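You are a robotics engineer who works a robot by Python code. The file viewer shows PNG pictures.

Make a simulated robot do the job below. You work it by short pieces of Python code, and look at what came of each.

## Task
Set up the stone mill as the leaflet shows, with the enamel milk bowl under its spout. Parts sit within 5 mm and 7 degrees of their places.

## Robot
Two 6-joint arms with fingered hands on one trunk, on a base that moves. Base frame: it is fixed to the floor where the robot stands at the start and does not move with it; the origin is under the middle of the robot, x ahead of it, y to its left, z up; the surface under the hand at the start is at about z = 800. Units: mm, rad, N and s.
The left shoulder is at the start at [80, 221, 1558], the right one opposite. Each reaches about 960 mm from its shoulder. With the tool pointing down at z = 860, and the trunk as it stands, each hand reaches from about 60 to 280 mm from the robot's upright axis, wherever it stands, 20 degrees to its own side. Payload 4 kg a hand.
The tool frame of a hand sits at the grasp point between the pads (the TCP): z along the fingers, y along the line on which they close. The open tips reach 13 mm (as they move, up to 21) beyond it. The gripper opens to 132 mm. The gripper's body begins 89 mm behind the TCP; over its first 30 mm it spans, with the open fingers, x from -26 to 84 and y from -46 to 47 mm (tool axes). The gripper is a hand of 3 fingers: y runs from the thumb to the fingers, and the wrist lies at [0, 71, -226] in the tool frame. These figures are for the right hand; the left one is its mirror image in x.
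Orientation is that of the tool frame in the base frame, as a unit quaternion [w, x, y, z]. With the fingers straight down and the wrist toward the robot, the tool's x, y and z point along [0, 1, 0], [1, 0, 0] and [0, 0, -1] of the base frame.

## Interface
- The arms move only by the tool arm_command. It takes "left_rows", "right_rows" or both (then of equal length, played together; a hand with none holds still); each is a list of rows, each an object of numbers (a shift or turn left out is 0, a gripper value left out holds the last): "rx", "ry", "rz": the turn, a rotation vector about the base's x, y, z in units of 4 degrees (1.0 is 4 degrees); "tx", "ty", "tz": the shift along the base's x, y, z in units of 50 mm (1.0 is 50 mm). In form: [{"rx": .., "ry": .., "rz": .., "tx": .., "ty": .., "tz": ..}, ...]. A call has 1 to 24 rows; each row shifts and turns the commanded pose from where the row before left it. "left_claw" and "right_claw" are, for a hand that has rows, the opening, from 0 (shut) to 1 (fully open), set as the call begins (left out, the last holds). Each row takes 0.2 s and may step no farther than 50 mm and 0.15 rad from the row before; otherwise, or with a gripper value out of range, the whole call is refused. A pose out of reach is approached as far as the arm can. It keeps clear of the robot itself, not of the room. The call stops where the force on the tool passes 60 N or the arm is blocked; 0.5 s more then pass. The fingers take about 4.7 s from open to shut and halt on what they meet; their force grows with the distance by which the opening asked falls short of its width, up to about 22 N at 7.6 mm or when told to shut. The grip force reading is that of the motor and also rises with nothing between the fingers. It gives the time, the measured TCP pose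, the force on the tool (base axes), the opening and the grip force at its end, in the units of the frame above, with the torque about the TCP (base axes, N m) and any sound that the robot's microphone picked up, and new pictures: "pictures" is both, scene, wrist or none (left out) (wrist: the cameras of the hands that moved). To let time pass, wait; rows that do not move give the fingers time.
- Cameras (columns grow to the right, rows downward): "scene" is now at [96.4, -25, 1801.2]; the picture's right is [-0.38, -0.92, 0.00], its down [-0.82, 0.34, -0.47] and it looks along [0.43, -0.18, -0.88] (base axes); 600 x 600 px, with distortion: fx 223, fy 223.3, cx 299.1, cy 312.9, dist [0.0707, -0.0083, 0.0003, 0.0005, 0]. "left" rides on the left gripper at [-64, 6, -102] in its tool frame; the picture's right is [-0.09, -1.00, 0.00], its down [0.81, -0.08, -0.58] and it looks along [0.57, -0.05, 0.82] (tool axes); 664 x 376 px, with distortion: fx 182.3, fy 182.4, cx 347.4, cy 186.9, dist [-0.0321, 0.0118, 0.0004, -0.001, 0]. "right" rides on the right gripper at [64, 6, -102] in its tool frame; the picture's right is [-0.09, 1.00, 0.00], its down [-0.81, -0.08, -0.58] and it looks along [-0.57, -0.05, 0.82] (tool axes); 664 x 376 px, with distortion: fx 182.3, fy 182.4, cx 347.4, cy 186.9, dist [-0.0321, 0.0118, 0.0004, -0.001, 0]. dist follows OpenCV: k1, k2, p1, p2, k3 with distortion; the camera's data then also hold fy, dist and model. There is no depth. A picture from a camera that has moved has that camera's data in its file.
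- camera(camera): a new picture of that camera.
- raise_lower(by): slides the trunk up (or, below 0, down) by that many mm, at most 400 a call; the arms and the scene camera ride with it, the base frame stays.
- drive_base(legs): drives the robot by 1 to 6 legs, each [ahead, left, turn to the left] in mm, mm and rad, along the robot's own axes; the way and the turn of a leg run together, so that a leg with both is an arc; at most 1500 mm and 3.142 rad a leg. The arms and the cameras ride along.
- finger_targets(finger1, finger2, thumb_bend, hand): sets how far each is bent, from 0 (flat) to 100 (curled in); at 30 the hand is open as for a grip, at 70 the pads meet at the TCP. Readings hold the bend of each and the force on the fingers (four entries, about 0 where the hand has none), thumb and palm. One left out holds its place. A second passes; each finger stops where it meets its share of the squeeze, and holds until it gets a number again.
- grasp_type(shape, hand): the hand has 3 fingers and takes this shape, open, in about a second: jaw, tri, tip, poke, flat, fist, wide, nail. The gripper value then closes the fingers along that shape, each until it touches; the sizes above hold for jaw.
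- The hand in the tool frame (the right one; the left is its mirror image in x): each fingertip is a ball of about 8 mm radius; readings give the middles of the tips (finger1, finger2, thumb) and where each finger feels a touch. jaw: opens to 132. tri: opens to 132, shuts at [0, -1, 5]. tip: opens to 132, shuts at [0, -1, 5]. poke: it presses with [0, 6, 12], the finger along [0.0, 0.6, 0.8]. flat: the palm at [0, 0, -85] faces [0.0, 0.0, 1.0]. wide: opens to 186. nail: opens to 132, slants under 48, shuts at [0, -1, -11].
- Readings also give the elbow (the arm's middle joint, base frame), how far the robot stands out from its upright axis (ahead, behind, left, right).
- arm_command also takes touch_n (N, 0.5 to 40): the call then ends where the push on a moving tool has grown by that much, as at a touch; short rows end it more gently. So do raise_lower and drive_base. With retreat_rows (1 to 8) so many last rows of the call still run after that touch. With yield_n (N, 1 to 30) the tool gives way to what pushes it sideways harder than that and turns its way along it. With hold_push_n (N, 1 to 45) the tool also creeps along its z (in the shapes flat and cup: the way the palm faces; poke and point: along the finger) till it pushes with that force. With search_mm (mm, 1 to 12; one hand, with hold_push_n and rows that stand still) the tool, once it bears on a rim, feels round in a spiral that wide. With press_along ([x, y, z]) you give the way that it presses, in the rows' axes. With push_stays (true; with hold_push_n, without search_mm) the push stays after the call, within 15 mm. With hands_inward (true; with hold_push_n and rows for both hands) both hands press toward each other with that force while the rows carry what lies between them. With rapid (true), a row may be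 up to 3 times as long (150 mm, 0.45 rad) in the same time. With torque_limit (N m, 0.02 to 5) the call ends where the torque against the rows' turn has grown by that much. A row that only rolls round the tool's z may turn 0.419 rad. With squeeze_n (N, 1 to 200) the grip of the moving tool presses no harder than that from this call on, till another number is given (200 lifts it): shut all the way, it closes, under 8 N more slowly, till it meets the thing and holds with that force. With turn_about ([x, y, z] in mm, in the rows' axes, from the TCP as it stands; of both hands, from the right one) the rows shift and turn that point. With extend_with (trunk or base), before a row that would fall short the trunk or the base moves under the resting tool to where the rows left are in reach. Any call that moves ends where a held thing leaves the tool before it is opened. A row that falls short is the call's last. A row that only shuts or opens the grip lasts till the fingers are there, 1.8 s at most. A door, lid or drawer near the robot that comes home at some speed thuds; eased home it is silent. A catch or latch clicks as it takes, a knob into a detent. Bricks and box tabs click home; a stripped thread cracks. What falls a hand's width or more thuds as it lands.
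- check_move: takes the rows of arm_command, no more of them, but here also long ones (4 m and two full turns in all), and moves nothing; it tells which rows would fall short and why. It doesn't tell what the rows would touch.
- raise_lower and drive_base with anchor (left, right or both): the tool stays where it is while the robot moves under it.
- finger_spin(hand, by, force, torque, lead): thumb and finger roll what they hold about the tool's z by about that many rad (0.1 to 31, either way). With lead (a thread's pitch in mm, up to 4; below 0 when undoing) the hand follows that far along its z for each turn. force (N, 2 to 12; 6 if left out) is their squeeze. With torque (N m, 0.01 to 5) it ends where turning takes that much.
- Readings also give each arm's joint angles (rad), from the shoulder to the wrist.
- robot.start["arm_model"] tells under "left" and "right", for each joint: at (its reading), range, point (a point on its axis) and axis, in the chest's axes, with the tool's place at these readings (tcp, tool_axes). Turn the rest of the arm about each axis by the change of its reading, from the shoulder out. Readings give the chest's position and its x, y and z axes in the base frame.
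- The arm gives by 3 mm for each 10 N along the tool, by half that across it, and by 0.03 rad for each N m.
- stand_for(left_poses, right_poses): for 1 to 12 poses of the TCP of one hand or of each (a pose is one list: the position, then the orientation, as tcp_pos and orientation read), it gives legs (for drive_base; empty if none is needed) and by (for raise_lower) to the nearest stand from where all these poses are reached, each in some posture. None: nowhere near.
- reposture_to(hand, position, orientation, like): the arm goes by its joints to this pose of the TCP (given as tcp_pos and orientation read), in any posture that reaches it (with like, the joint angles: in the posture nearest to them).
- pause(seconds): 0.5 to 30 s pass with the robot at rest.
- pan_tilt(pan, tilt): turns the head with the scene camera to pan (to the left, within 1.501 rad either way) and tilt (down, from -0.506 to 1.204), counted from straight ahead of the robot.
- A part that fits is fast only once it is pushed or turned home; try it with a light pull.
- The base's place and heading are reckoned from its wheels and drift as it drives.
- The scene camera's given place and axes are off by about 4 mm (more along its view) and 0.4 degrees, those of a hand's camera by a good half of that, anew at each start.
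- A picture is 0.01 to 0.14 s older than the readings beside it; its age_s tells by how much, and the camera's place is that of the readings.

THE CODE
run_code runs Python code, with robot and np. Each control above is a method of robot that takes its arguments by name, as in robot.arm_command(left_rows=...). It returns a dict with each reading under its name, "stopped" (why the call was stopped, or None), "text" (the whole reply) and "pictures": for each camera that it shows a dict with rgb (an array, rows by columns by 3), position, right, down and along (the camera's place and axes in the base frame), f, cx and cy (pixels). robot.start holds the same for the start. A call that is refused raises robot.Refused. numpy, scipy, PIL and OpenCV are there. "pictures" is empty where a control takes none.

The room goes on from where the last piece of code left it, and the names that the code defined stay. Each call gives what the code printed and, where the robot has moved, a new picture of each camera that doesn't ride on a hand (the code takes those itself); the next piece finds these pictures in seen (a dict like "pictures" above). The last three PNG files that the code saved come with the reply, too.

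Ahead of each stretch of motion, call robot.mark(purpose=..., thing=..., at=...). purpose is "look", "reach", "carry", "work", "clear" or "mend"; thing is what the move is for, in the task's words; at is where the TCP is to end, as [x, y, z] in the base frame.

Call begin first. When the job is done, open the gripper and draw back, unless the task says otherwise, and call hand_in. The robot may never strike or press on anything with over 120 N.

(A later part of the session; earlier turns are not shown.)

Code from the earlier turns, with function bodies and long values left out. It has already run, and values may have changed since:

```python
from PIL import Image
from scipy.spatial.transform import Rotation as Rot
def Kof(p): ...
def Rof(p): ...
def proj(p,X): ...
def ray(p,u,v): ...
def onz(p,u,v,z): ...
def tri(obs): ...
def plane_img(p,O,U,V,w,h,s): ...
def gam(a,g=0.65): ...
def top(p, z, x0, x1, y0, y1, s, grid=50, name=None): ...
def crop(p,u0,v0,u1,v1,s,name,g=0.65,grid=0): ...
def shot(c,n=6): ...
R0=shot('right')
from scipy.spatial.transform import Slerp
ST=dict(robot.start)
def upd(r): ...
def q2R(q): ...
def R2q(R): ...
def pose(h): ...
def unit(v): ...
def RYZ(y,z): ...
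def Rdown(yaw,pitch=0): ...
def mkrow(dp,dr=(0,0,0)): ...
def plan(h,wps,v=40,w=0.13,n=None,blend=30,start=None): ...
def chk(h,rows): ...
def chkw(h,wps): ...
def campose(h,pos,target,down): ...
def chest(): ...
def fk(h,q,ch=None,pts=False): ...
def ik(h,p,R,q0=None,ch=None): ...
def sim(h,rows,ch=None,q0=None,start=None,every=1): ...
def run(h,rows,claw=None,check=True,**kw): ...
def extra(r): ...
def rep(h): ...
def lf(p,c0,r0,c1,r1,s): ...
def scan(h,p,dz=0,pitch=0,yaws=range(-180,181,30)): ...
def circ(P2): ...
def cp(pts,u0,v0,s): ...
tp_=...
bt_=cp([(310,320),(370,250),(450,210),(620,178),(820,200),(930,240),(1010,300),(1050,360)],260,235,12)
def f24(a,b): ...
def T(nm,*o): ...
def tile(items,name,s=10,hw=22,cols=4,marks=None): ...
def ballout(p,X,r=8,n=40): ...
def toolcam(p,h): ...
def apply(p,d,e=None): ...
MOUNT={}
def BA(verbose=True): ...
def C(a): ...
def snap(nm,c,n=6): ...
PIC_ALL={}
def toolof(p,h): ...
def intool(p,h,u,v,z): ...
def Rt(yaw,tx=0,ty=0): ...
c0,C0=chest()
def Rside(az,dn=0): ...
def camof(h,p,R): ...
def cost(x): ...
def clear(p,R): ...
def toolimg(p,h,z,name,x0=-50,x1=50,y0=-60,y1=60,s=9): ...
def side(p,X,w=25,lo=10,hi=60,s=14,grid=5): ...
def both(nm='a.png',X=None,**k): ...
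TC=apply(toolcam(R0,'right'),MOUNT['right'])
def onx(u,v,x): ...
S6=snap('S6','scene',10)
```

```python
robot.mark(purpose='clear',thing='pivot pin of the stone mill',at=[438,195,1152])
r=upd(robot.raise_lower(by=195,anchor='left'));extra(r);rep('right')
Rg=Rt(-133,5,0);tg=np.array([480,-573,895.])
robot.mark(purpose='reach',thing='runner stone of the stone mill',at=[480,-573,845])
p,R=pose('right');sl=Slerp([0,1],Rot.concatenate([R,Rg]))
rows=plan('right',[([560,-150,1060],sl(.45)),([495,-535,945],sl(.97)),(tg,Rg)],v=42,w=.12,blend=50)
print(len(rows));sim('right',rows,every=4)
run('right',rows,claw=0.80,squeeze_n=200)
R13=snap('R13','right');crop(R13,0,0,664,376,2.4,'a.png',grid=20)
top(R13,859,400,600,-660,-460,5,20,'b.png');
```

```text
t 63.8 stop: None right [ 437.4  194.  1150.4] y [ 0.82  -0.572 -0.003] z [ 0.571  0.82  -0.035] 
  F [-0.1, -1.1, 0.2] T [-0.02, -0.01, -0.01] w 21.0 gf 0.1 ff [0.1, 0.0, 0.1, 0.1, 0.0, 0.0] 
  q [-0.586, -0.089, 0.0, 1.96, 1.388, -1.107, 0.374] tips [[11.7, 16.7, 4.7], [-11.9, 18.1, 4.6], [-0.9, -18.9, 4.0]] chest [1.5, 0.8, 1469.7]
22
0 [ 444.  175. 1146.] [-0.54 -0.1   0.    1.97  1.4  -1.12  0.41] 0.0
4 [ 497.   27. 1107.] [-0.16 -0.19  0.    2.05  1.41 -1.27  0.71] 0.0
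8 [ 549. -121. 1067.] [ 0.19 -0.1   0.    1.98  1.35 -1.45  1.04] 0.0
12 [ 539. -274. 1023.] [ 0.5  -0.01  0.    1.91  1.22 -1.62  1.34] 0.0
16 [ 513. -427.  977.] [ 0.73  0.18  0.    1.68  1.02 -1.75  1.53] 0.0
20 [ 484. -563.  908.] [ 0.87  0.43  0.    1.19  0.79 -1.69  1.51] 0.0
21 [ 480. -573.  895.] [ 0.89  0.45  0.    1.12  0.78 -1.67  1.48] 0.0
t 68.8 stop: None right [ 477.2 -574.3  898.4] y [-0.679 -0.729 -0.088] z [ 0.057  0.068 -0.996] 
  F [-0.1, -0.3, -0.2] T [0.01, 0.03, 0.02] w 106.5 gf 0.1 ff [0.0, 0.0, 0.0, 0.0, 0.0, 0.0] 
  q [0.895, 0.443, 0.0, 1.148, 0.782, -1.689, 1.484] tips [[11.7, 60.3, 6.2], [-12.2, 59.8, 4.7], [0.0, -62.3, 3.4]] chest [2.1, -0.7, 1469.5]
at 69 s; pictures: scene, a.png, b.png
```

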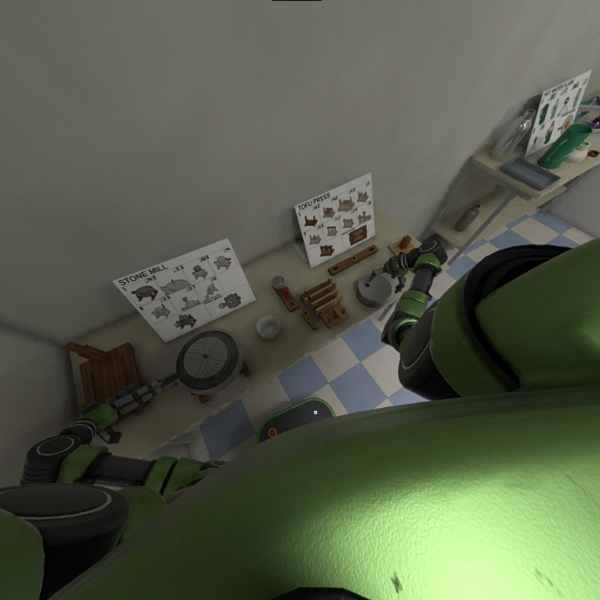

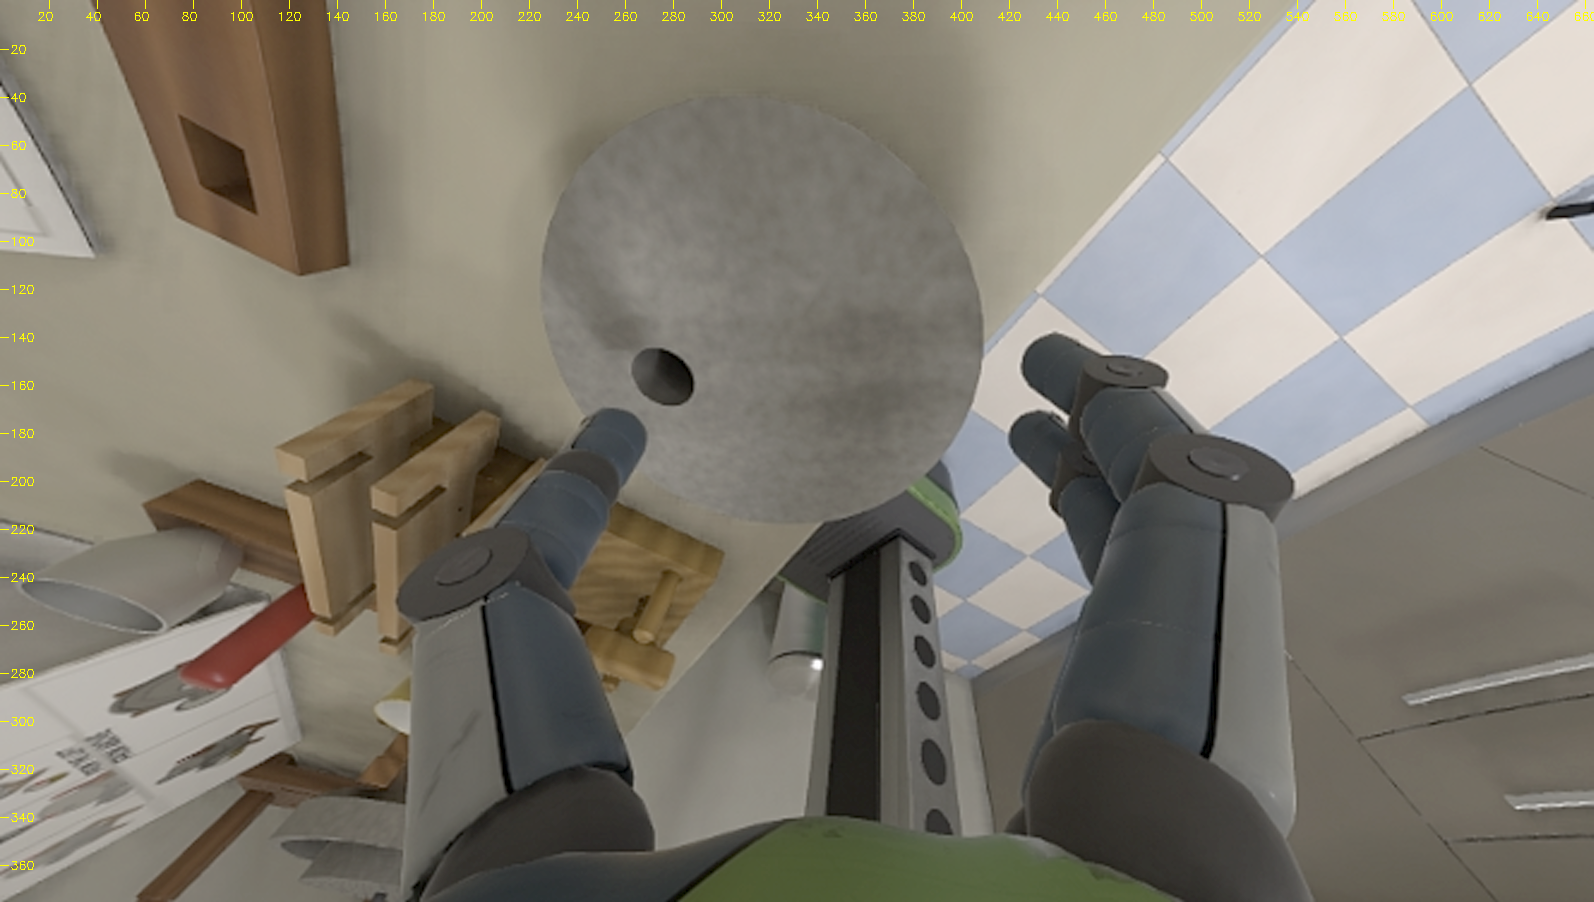

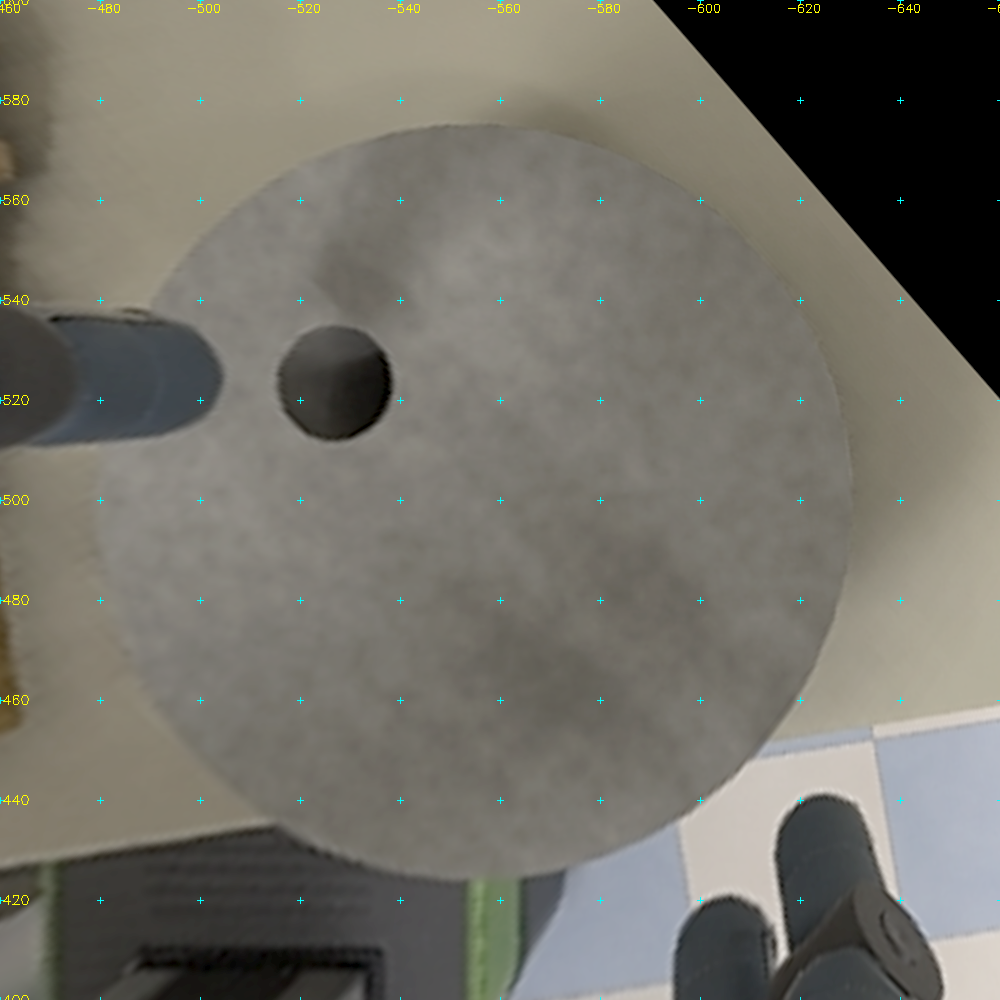

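```python
def here(nm): return toolof(PIC_ALL[nm][0],PIC_ALL[nm][1])
fh=onz(R13,*proj(R13,[523.5,-527,859]),860);sc=onz(R13,*proj(R13,[499.6,-554.9,859]),860);dv=unit(fh-sc);print(fh,sc,np.degrees(np.arctan2(dv[1],dv[0])))
Rg=Rt(-130.6,5,0);tg=fh-1.0*dv+[0,0,-13]-Rg.apply([0,-62,3.8]);print(tg)
rows=plan('right',[(tg+[0,0,28],Rg),(tg,None)],v=8,blend=3,start=here('R13'))
run('right',rows,touch_n=4)
R14=snap('R14','right');crop(R14,160,0,560,300,4,'a.png',grid=20)
```

```text
[ 523.442 -527.749  860.   ] [ 499.714 -555.448  860.   ] 49.416024820717396
[ 482.381 -575.655  845.382]
t 72.1 stop: None right [ 483.3 -573.6  843.9] y [-0.646 -0.758 -0.092] z [ 0.062  0.069 -0.996] 
  F [-0.8, 0.5, -0.4] T [-0.01, 0.01, -0.02] w 106.5 gf 0.0 ff [0.0, 0.0, 0.0, 0.1, 0.2, 0.1] 
  q [0.89, 0.497, 0.0, 0.904, 0.773, -1.578, 1.318] tips [[11.7, 60.3, 6.2], [-12.2, 59.8, 4.7], [0.0, -62.3, 3.4]] chest [2.2, -0.9, 1469.5]
at 72 s; pictures: scene, a.png
```

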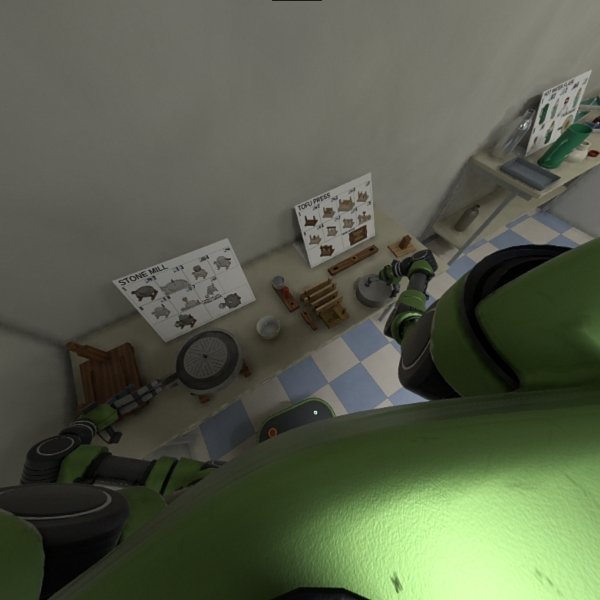

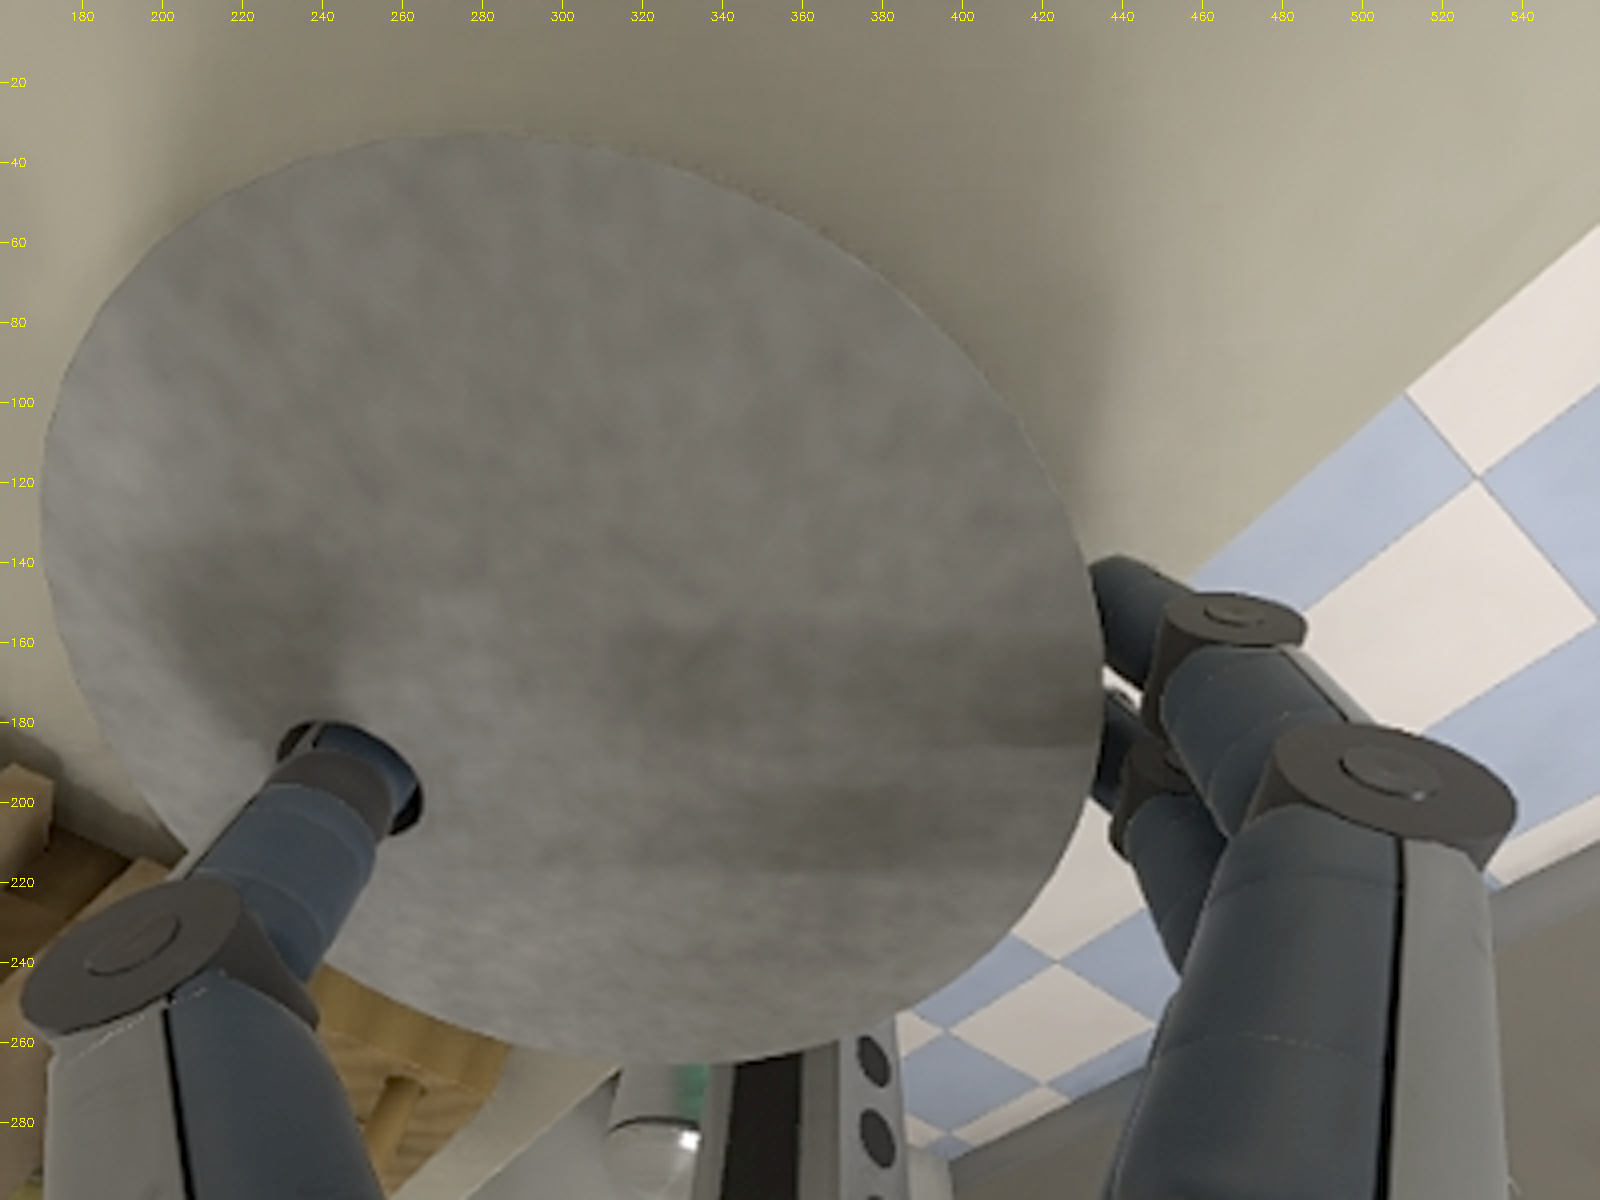

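```python
run('right',[mkrow([0,0,0])]*6,claw=0,squeeze_n=200)
R15=snap('R15','right')
robot.mark(purpose='carry',thing='runner stone of the stone mill',at=[445,177,980])
if ST['right_gripper_force']>10:
    run('right',[mkrow([0,0,2.5])]*6+[mkrow([0,0,0])]*2)
R16=snap('R16','right');crop(R15,160,0,560,300,3,'a.png',grid=20);crop(R16,160,0,560,300,3,'b.png',grid=20)
```

```text
>> left_mean force: [0.11, 0.06, 0.06]
  >> right_mean force: [0.56, 0.48, -0.05]
  >> right_touch: [[10.1, 50.7, 5.8], [-11.1, 50.8, 5.9], [0.1, -48.5, 1.6]]
t 74.2 stop: None right [ 483.6 -573.4  843.5] y [-0.644 -0.76  -0.084] z [ 0.057  0.062 -0.996] 
  F [0.5, 0.2, 0.1] T [-0.15, 0.11, -0.01] w 92.8 gf 21.4 ff [10.7, 11.0, 0.0, 0.0, 23.5, 0.1] 
  q [0.887, 0.496, 0.0, 0.906, 0.768, -1.576, 1.319] tips [[12.4, 55.4, 5.6], [-11.3, 57.4, 4.5], [0.9, -54.2, 3.9]] chest [2.5, -0.9, 1469.5]
  >> left_mean force: [-0.05, -0.32, 0.04]
  >> right_mean force: [-0.1, -0.08, -24.77]
  >> right_touch: [[9.7, 51.7, 5.3], [-11.4, 52.0, 6.2], [0.3, -48.5, -0.3]]
t 75.9 stop: None right [ 482.7 -575.1  850.9] y [-0.646 -0.76  -0.075] z [ 0.049  0.057 -0.997] 
  F [0.5, -0.7, -25.9] T [-0.38, 0.3, -0.03] w 93.2 gf 22.1 ff [11.6, 12.3, 0.0, 0.1, 24.8, 0.1] 
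  q [0.883, 0.475, 0.0, 0.972, 0.759, -1.602, 1.353] tips [[11.7, 57.1, 4.9], [-11.3, 57.4, 4.5], [-0.3, -52.7, 3.9]] chest [5.8, -3.8, 1470.2]
at 76 s; pictures: scene, a.png, b.png
```

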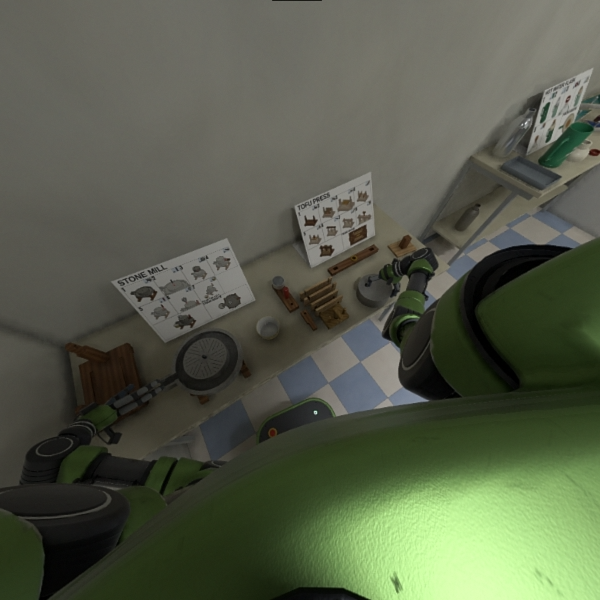

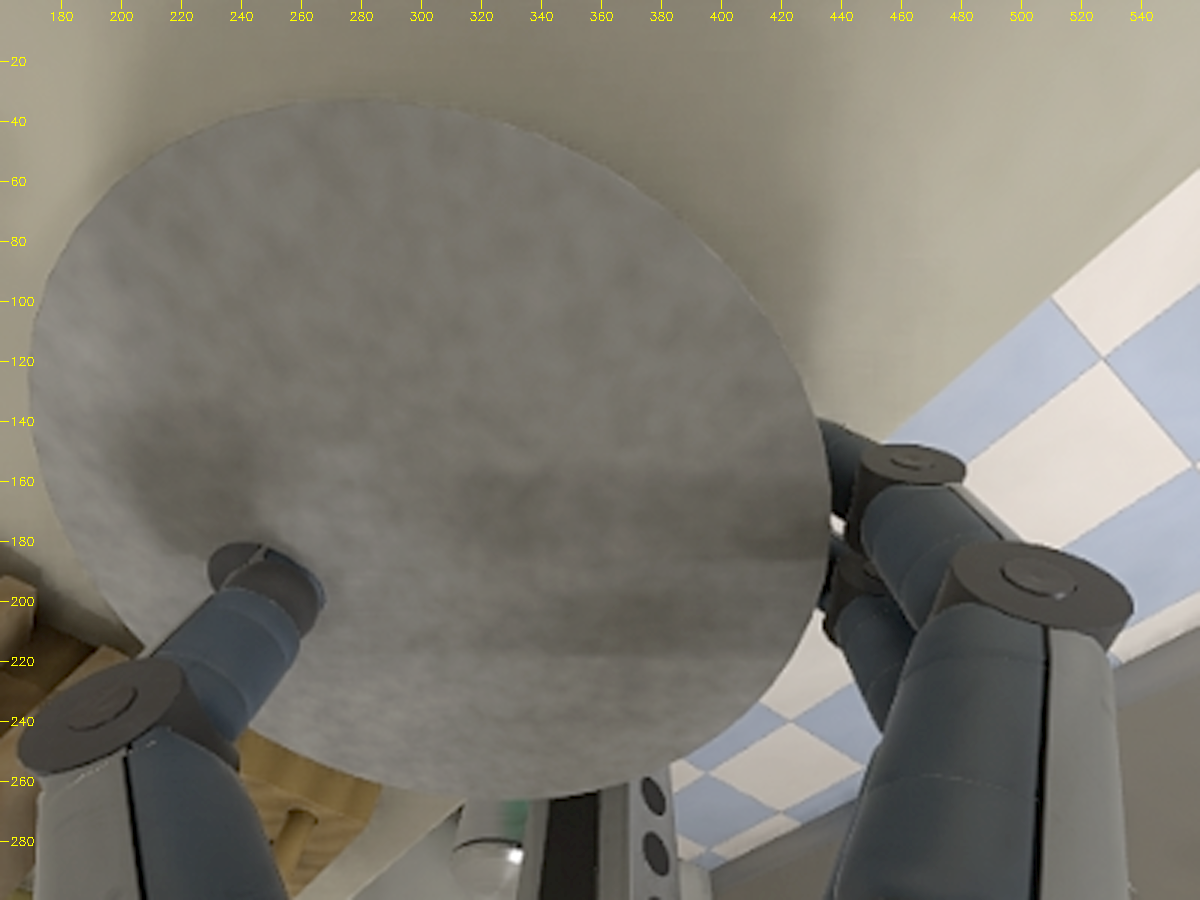

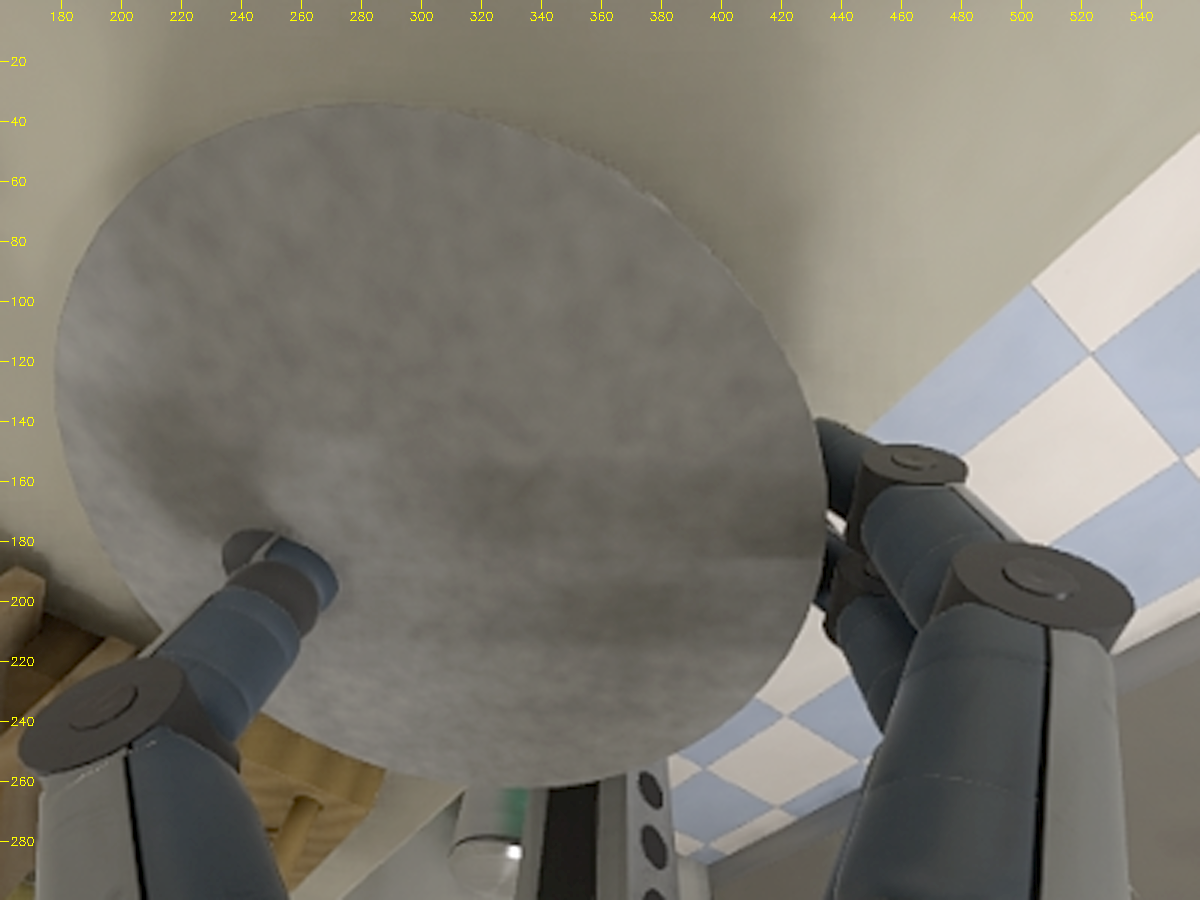

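```python
robot.mark(purpose='mend',thing='runner stone of the stone mill',at=[483,-574,846])
run('right',[mkrow([0,0,-2.5])]*4+[mkrow([0,0,-1.5])])
run('right',[mkrow([0,0,0])]*3,claw=0.79)
print('leg',onz(C('S0'),377,325,0),'chair',onz(R13,*f24(1547,212),30),'bin',tri([(C('R5'),*f24(1375,185)),(R13,*f24(797,680))]))
print('base',[onz(C('S0'),u,v,250).round() for u,v in [(262,436),(268,422),(311,400),(325,402),(333,415)]])
def Rpress(h,head,tilt=20):
    s=1 if h=='right' else -1
    return Rot.from_euler('z',head,degrees=True)*Rot.from_euler('x',s*tilt,degrees=True)*Rdown(s*-168.5)
for D in (440,480,520):
  for dz,z in ((-88,845),(-88,910),(-88,960),(25,1020),(25,975)):
    ch=(c0+[0,0,dz],C0)
    print(D,dz,z,[np.round(a,2) for a in ik('right',np.array([D,-86,z]),Rpress('right',0),[-.2,.3,0,1.5,.3,-1.1,2.7],ch)],[np.round(a,2) for a in ik('left',np.array([D,86,z]),Rpress('left',0),[-.2,.3,0,1.5,.3,-1.1,2.7],ch)])
print(Rpress('right',0).as_matrix(),ST['left_joint angles'])
```

```text
>> right_touch: [[10.3, 51.7, 6.0], [-11.8, 52.1, 6.2], [-0.1, -47.0, 2.0]]
t 77.2 stop: None right [ 484.4 -574.7  846.9] y [-0.644 -0.76  -0.089] z [ 0.062  0.065 -0.996] 
  F [-0.1, -1.4, -6.3] T [-0.07, 0.08, 0.14] w 92.3 gf 22.1 ff [10.9, 12.5, 0.0, 0.0, 21.8, 0.0] 
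  q [0.888, 0.492, 0.0, 0.922, 0.771, -1.585, 1.323] tips [[11.7, 57.1, 4.9], [-12.1, 56.2, 4.7], [-0.3, -52.7, 3.9]] chest [2.7, -2.3, 1471.0]
  >> left_mean force: [0.22, -0.03, -0.03]
  >> right_mean force: [-0.8, -0.49, -0.18]
  >> right_touch: [-, -, [0.3, -69.9, 3.5]]
t 79.7 stop: None right [ 484.6 -574.7  846.6] y [-0.644 -0.76  -0.088] z [ 0.058  0.066 -0.996] 
  F [-0.3, 0.0, 0.6] T [0.02, 0.04, 0.01] w 103.5 gf 0.1 ff [0.0, 0.0, 0.0, 0.0, 0.7, 0.0] 
  q [0.888, 0.499, 0.0, 0.909, 0.77, -1.583, 1.321] tips [[11.7, 60.0, 4.1], [-11.3, 59.9, 5.0], [0.2, -61.5, 3.6]] chest [2.8, -1.8, 1469.5]
leg [ 593.375 -951.498    0.   ] chair [ -428.432 -1329.314    30.   ] bin (array([-236.438,  434.462,  381.446]), [array([-10.4,   2.5]), array([1.6, 2.8])])
base [array([165., 205., 250.]), array([221., 149., 250.]), array([ 232., -147.,  250.]), array([ 187., -226.,  250.]), array([ 101., -239.,  250.])]
440 -88 845 [array([-0.13, -0.22,  0.  ,  1.77,  0.45, -0.81,  3.  ]), np.float64(4.8)] [array([-0.13, -0.22,  0.  ,  1.76,  0.45, -0.8 ,  3.  ]), np.float64(6.7)]
440 -88 910 [array([-0.09, -0.23,  0.  ,  1.95,  0.47, -0.98,  3.  ]), np.float64(18.4)] [array([-0.09, -0.23,  0.  ,  1.95,  0.47, -0.97,  3.  ]), np.float64(20.4)]
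440 -88 960 [array([-0.05, -0.23,  0.  ,  2.07,  0.49, -1.1 ,  3.  ]), np.float64(30.1)] [array([-0.06, -0.23,  0.  ,  2.07,  0.49, -1.1 ,  3.  ]), np.float64(32.2)]
440 25 1020 [array([-0.09, -0.23,  0.  ,  1.94,  0.47, -0.97,  3.  ]), np.float64(17.7)] [array([-0.09, -0.23,  0.  ,  1.94,  0.46, -0.97,  3.  ]), np.float64(19.8)]
440 25 975 [array([-0.12, -0.23,  0.  ,  1.82,  0.45, -0.85,  3.  ]), np.float64(8.2)] [array([-0.12, -0.23,  0.  ,  1.81,  0.45, -0.85,  3.  ]), np.float64(10.2)]
480 -88 845 [array([-0.12, -0.12,  0.  ,  1.67,  0.44, -0.82,  3.  ]), np.float64(2.9)] [array([-0.12, -0.12,  0.  ,  1.67,  0.44, -0.82,  3.  ]), np.float64(4.8)]
480 -88 910 [array([-0.08, -0.13,  0.  ,  1.85,  0.46, -0.99,  3.  ]), np.float64(17.5)] [array([-0.09, -0.13,  0.  ,  1.85,  0.46, -0.99,  3.  ]), np.float64(19.4)]
480 -88 960 [array([-0.05, -0.12,  0.  ,  1.97,  0.48, -1.11,  3.  ]), np.float64(29.8)] [array([-0.06, -0.12,  0.  ,  1.97,  0.48, -1.11,  3.  ]), np.float64(31.7)]
480 25 1020 [array([-0.08, -0.13,  0.  ,  1.84,  0.46, -0.98,  3.  ]), np.float64(16.8)] [array([-0.09, -0.13,  0.  ,  1.84,  0.46, -0.98,  3.  ]), np.float64(18.7)]
480 25 975 [array([-0.11, -0.12,  0.  ,  1.72,  0.45, -0.87,  3.  ]), np.float64(6.6)] [array([-0.11, -0.12,  0.  ,  1.72,  0.45, -0.86,  3.  ]), np.float64(8.5)]
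520 -88 845 [array([-0.11, -0.01,  0.  ,  1.56,  0.44, -0.82,  3.  ]), np.float64(0.5)] [array([-0.12, -0.01,  0.  ,  1.56,  0.44, -0.82,  3.  ]), np.float64(2.3)]
520 -88 910 [array([-0.08, -0.02,  0.  ,  1.74,  0.46, -0.99,  3.  ]), np.float64(15.8)] [array([-0.08, -0.02,  0.  ,  1.74,  0.46, -0.99,  3.  ]), np.float64(17.5)]
520 -88 960 [array([-0.05, -0.01,  0.  ,  1.86,  0.48, -1.11,  3.  ]), np.float64(28.4)] [array([-0.06, -0.01,  0.  ,  1.86,  0.48, -1.11,  3.  ]), np.float64(30.2)]
520 25 1020 [array([-0.08, -0.02,  0.  ,  1.73,  0.46, -0.98,  3.  ]), np.float64(15.0)] [array([-0.08, -0.02,  0.  ,  1.73,  0.46, -0.98,  3.  ]), np.float64(16.8)]
520 25 975 [array([-0.1 , -0.02,  0.  ,  1.61,  0.44, -0.87,  3.  ]), np.float64(4.4)] [array([-0.11, -0.01,  0.  ,  1.61,  0.44, -0.86,  3.  ]), np.float64(6.2)]
[[ 0.199 -0.98  -0.   ]
 [-0.921 -0.187  0.342]
 [-0.335 -0.068 -0.94 ]] [0.974, -0.202, 0.0, 2.026, 0.583, -1.377, -2.471]
at 80 s; pictures: scene
```

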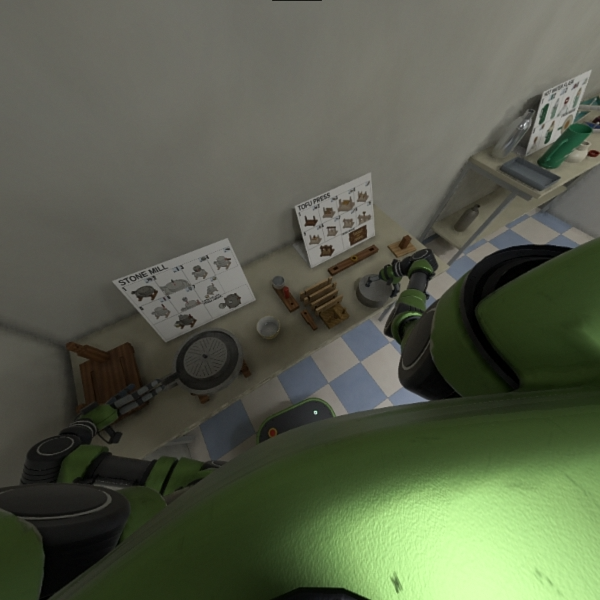

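```python
def pairposes(c,ang,r,tilt=20):
    o={}
    for h,s in (('right',-1),('left',1)):
        R=Rpress(h,ang,tilt);n=Rot.from_euler('z',ang,degrees=True).apply([0,s,0])
        mid=np.array([s*6,-0.5,4.5])
        o[h]=(np.array(c,float)+n*r-R.apply(mid),R)
    return o
for (D,Y,al) in ((470,100,45),(470,100,55),(490,50,45),(490,50,38)):
  for dz,z in ((-88,842),(-88,905),(25,1010)):
    ch=(c0+[0,0,dz],C0);o=pairposes([D,Y,z],al,80)
    qr,er=ik('right',*o['right'],[-.2,.3,0,1.5,.3,-1.1,2.3],ch);ql,el=ik('left',*o['left'],[-.2,.3,0,1.5,-.3,-1.1,-2.6],ch)
    print(D,Y,al,dz,z,qr.round(2),er,ql.round(2),el,'Lelb',fk('left',ql,ch,True)[3].round(),'Lw',fk('left',ql,ch,True)[5].round(),'Rw',fk('right',qr,ch,True)[5].round())
o=pairposes([0,0,0],0,78)
for h in o: print(h,o[h][0]+o[h][1].apply([[12,28,5],[-12,28,5],[0,-29,4]]))
```

```text
470 100 45 -88 842 [-0.3   0.32  0.    1.13  0.79 -1.1   2.34] 0.0 [-0.21 -0.41  0.    1.92 -0.47 -0.78 -2.01] 0.0 Lelb [ -35.  247. 1112.] Lw [ 296.  177. 1051.] Rw [ 547.  -74. 1051.]
470 100 45 -88 905 [-0.3   0.3   0.    1.35  0.73 -1.24  2.49] 0.0 [-0.21 -0.43  0.    2.11 -0.4  -0.95 -2.11] 0.0 Lelb [ -41.  248. 1114.] Lw [ 296.  177. 1114.] Rw [ 547.  -74. 1114.]
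470 100 45 25 1010 [-0.3   0.3   0.    1.33  0.74 -1.22  2.47] 0.0 [-0.21 -0.43  0.    2.09 -0.41 -0.93 -2.1 ] 0.0 Lelb [ -41.  248. 1227.] Lw [ 296.  177. 1219.] Rw [ 547.  -74. 1219.]
470 100 55 -88 842 [-0.31  0.44  0.    0.96  0.84 -1.18  2.17] 0.0 [-0.36 -0.42  0.    1.92 -0.68 -0.96 -1.66] 0.0 Lelb [ -32.  264. 1112.] Lw [ 285.  146. 1051.] Rw [ 576.  -58. 1051.]
470 100 55 -88 905 [-0.31  0.4   0.    1.21  0.79 -1.32  2.33] 0.0 [-0.36 -0.43  0.    2.11 -0.61 -1.1  -1.78] 0.0 Lelb [ -37.  266. 1114.] Lw [ 285.  146. 1114.] Rw [ 576.  -58. 1114.]
470 100 55 25 1010 [-0.31  0.4   0.    1.18  0.79 -1.3   2.31] 0.0 [-0.36 -0.43  0.    2.09 -0.62 -1.08 -1.77] 0.0 Lelb [ -37.  266. 1227.] Lw [ 285.  146. 1219.] Rw [ 576.  -58. 1219.]
490 50 45 -88 842 [-0.19  0.35  0.    1.1   0.82 -1.17  2.25] 0.0 [-0.38 -0.33  0.    1.85 -0.58 -0.89 -1.83] 0.0 Lelb [   0.  254. 1103.] Lw [ 316.  127. 1051.] Rw [ 567. -124. 1051.]
490 50 45 -88 905 [-0.19  0.32  0.    1.32  0.77 -1.31  2.4 ] 0.0 [-0.38 -0.34  0.    2.05 -0.52 -1.05 -1.94] 0.0 Lelb [  -3.  255. 1104.] Lw [ 316.  127. 1114.] Rw [ 567. -124. 1114.]
490 50 45 25 1010 [-0.19  0.32  0.    1.3   0.77 -1.29  2.38] 0.0 [-0.38 -0.34  0.    2.02 -0.53 -1.03 -1.93] 0.0 Lelb [  -3.  255. 1217.] Lw [ 316.  127. 1219.] Rw [ 567. -124. 1219.]
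490 50 38 -88 842 [-0.18  0.27  0.    1.2   0.78 -1.11  2.36] 0.0 [-0.29 -0.32  0.    1.85 -0.43 -0.79 -2.08] 0.0 Lelb [   1.  246. 1102.] Lw [ 327.  148. 1051.] Rw [ 545. -132. 1051.]
490 50 38 -88 905 [-0.18  0.25  0.    1.41  0.73 -1.25  2.5 ] 0.0 [-0.29 -0.33  0.    2.04 -0.37 -0.96 -2.17] 0.0 Lelb [  -2.  247. 1103.] Lw [ 327.  148. 1114.] Rw [ 545. -132. 1114.]
490 50 38 25 1010 [-0.18  0.25  0.    1.39  0.73 -1.23  2.49] 0.0 [-0.29 -0.33  0.    2.02 -0.37 -0.94 -2.16] 0.0 Lelb [  -3.  247. 1216.] Lw [ 327.  148. 1219.] Rw [ 545. -132. 1219.]
right [[-24.339 -99.743  -8.446]
 [-29.124 -77.643  -0.402]
 [ 29.124 -78.357   0.402]]
left [[-29.124  77.643  -0.402]
 [-24.339  99.743  -8.446]
 [ 29.124  78.357   0.402]]
at 80 s; pictures: none, as the robot has not moved
```

```python
def run2(rl,rr,check=True,**kw):
    if check:
        t=robot.check_move(left_rows=rl,right_rows=rr)['text']
        if not t.startswith('every row'): raise RuntimeError(t)
    r=upd(robot.arm_command(left_rows=rl,right_rows=rr,**kw));extra(r);rep('left');rep('right');return r
def leg(dx,dy,th):
    M=np.eye(2) if abs(th)<1e-6 else np.array([[np.sin(th),np.cos(th)-1],[1-np.cos(th),np.sin(th)]])/th
    a,l=np.linalg.solve(M,[dx,dy]);return [float(a),float(l),float(th)]
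oR=pairposes([499.7,-555.4,905],4.6,92)['right'];oL=pairposes([470,110,1005],42,92)['left']
robot.mark(purpose='reach',thing='runner stone of the stone mill',at=(oR[0]-[0,-14,63]).tolist())
p,R=pose('right')
run('right',plan('right',[(p-1.2*dv+[0,0,8],None),(p-1.5*dv+[0,0,42],None)],v=14,blend=3))
rl=plan('left',[([402,320,1012],Slerp([0,1],Rot.concatenate([pose('left')[1],oL[1]]))(.3)),oL],v=30,w=.12);rr=plan('right',[oR],n=len(rl));print(len(rl));sim('left',rl,every=4)
run2(rl,rr,left_claw=0.31,right_claw=0.31)
```

```text
t 81.0 stop: None right [ 480.  -574.4  889.3] y [-0.65  -0.755 -0.087] z [ 0.06   0.063 -0.996] 
  F [-0.1, -0.3, 0.0] T [0.01, 0.02, 0.04] w 104.2 gf 0.1 ff [0.0, 0.0, 0.0, 0.0, 0.0, 0.0] 
  q [0.892, 0.457, 0.0, 1.105, 0.777, -1.688, 1.431] tips [[11.7, 60.0, 4.1], [-11.3, 59.9, 5.0], [0.4, -62.0, 4.1]] chest [2.8, -1.6, 1469.5]
10
0 [401. 372. 988.] [ 0.93 -0.22  0.    2.07  0.55 -1.37 -2.48] 0.0
4 [ 403.  280. 1011.] [ 0.55 -0.36  0.    2.32  0.29 -1.26 -2.53] 0.0
8 [ 404.  193. 1007.] [-0.01 -0.41  0.    2.39 -0.15 -1.18 -2.43] 0.0
9 [ 404.  184. 1007.] [-0.07 -0.41  0.    2.39 -0.2  -1.18 -2.42] 0.0
Traceback (most recent call last):
  File "code48", line 15, in <module>
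    run2(rl,rr,left_claw=0.31,right_claw=0.31)
    ~~~~^^^^^^^^^^^^^^^^^^^^^^^^^^^^^^^^^^^^^^
  File "code48", line 5, in run2
    if not t.startswith('every row'): raise RuntimeError(t)
                                      ^^^^^^^^^^^^^^^^^^^^^
RuntimeError: left hand would fall short: row 7, 8, 9, 10 (row 7: the arm would meet the robot's body; short by 13.0 mm and 0.07 rad; another posture of the arm reaches the last pose; with extend_with the robot looks for a place from which the rows are in reach)
right hand would fall short: row 9, 10 (row 9: the arm is stretched; short by 9.0 mm and 0.07 rad; the last pose is in reach with the trunk moved by -50.0 mm; with extend_with the robot looks for a place from which the rows are in reach)
left fingertips at the last pose, as now bent (base frame): [[336.0, 156.0, 993.0], [348.0, 136.0, 1001.0], [469.0, 223.0, 1007.0]]
right fingertips at the last pose, as now bent (base frame): [[456.0, -681.0, 895.0], [449.0, -659.0, 903.0], [570.0, -638.0, 908.0]]
at 81 s; pictures: scene
```

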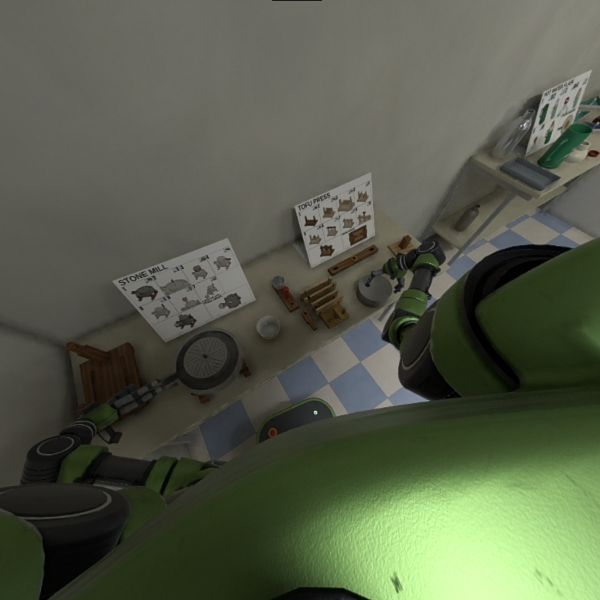

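```python
def longrows(h,wps):
    p,R=pose(h); rows=[]
    for q,S in wps:
        S=R if S is None else S; q=np.array(q,float); rows.append(mkrow(q-p,(S*R.inv()).as_rotvec())); p,R=q,S
    return rows
for D,Y,al in ((470,110,42),(490,110,38),(500,110,35),(520,100,38)):
    ws=[pairposes([D+70,Y+30,1005],al,92),pairposes([D,Y,915],al,92),pairposes([D,Y,915],al,70),pairposes([D,Y,835],al,70)]
    print(D,Y,al,robot.check_move(left_rows=longrows('left',[w['left'] for w in ws]),right_rows=longrows('right',[w['right'] for w in ws]))['text'].split('\nleft fingertips')[0])
```

```text
470 110 42 every row is in reach
490 110 38 every row is in reach
500 110 35 every row is in reach
520 100 38 every row is in reach
at 81 s; pictures: scene
```

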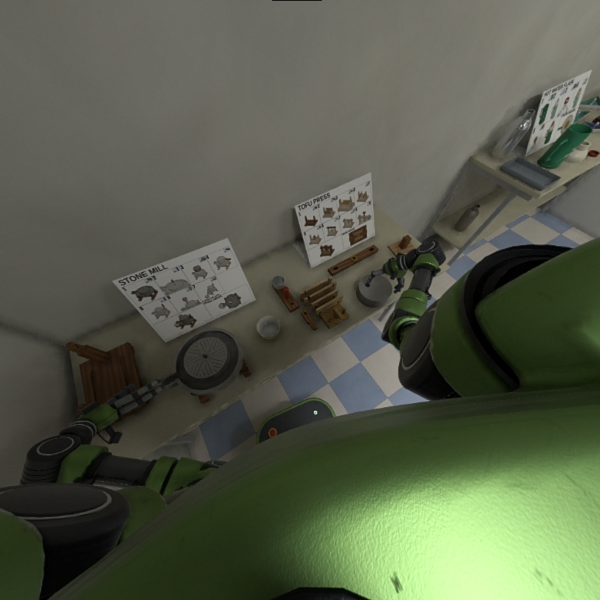

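```python
oL=pairposes([540,140,1005],40,92)['left']
rl=plan('left',[([420,330,1012],Slerp([0,1],Rot.concatenate([pose('left')[1],oL[1]]))(.3)),oL],v=30,w=.12);rr=plan('right',[([490,-610,903],Rpress('right',8,14))],n=len(rl))
run2(rl,rr,left_claw=0.31,right_claw=0.31)
th=np.radians(-37.4);bp=np.array([499.7,-555.4])-Rot.from_euler('z',th).apply([480,110,0])[:2];print(bp,leg(*bp,th))
r=upd(robot.drive_base(legs=[leg(*bp,th)],anchor='right'));extra(r);rep('left');rep('right');print(ST['robot x, y, heading'])
R17=snap('R17','right');L6=snap('L6','left');S7=snap('S7','scene')
crop(R17,0,0,664,376,2,'a.png');crop(L6,0,0,664,376,2,'b.png')
Image.fromarray(np.hstack([top(p,860,380,620,-680,-360,2.4,50) for p in (R17,L6)])).save('c.png')
```

```text
t 84.2 stop: None left [ 475.9  218.4 1007.5] y [-0.87 -0.49 -0.06] z [ 0.217 -0.27  -0.938] 
  F [0.3, -0.3, -0.4] T [0.0, 0.02, -0.01] w 40.7 gf 0.1 ff [0.0, 0.0, 0.1, 0.1, 0.1, 0.0] 
  q [0.089, -0.201, 0.0, 2.236, -0.045, -1.213, -2.602] tips [[-11.5, 28.0, 5.2], [12.0, 27.1, 4.7], [-0.2, -28.8, 3.7]] chest [2.2, -1.5, 1470.6]
t 84.2 stop: None right [ 491.2 -611.5  902.1] y [-0.942 -0.333 -0.047] z [-0.036  0.239 -0.97 ] 
  F [0.8, -0.2, 0.7] T [-0.03, 0.03, 0.0] w 39.7 gf 0.0 ff [0.1, 0.0, 0.1, 0.0, 0.1, 0.0] 
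  q [0.925, 0.611, 0.0, 0.881, 0.782, -1.482, 1.892] tips [[12.2, 27.4, 5.7], [-12.4, 28.0, 4.7], [0.4, -28.8, 3.8]] chest [2.2, -1.5, 1470.6]
[  51.57  -351.245] [164.36361372045468, -321.8528660563346, -0.6527531402458793]
t 92.0 stop: None left [ 563.3 -459.6 1005.4] y [-0.989  0.133 -0.058] z [ 0.009 -0.347 -0.938] 
  F [0.0, 1.1, -0.6] T [-0.01, 0.0, 0.0] w 40.7 gf 0.1 ff [0.1, 0.0, 0.0, 0.0, 0.0, 0.0] 
  q [0.089, -0.201, 0.0, 2.236, -0.045, -1.213, -2.601] tips [[-11.5, 28.0, 5.2], [12.0, 27.1, 4.7], [-0.2, -28.8, 3.7]] chest [53.9, -349.4, 1470.2]
t 92.0 stop: None right [ 493.5 -604.8  903. ] y [-0.943 -0.33  -0.043] z [-0.04  0.24 -0.97] 
  F [0.5, 0.6, 0.0] T [0.02, -0.02, -0.02] w 39.7 gf 0.1 ff [0.0, 0.1, 0.0, 0.0, 0.0, 0.0] 
  q [-0.41, 0.223, 0.0, 1.478, 0.595, -1.19, 2.571] tips [[12.2, 27.4, 5.7], [-12.4, 28.0, 4.7], [0.4, -28.8, 3.8]] chest [53.9, -349.4, 1470.2]
[47.7, -349.1, -0.646]
at 92 s; pictures: scene, a.png, b.png, c.png
```

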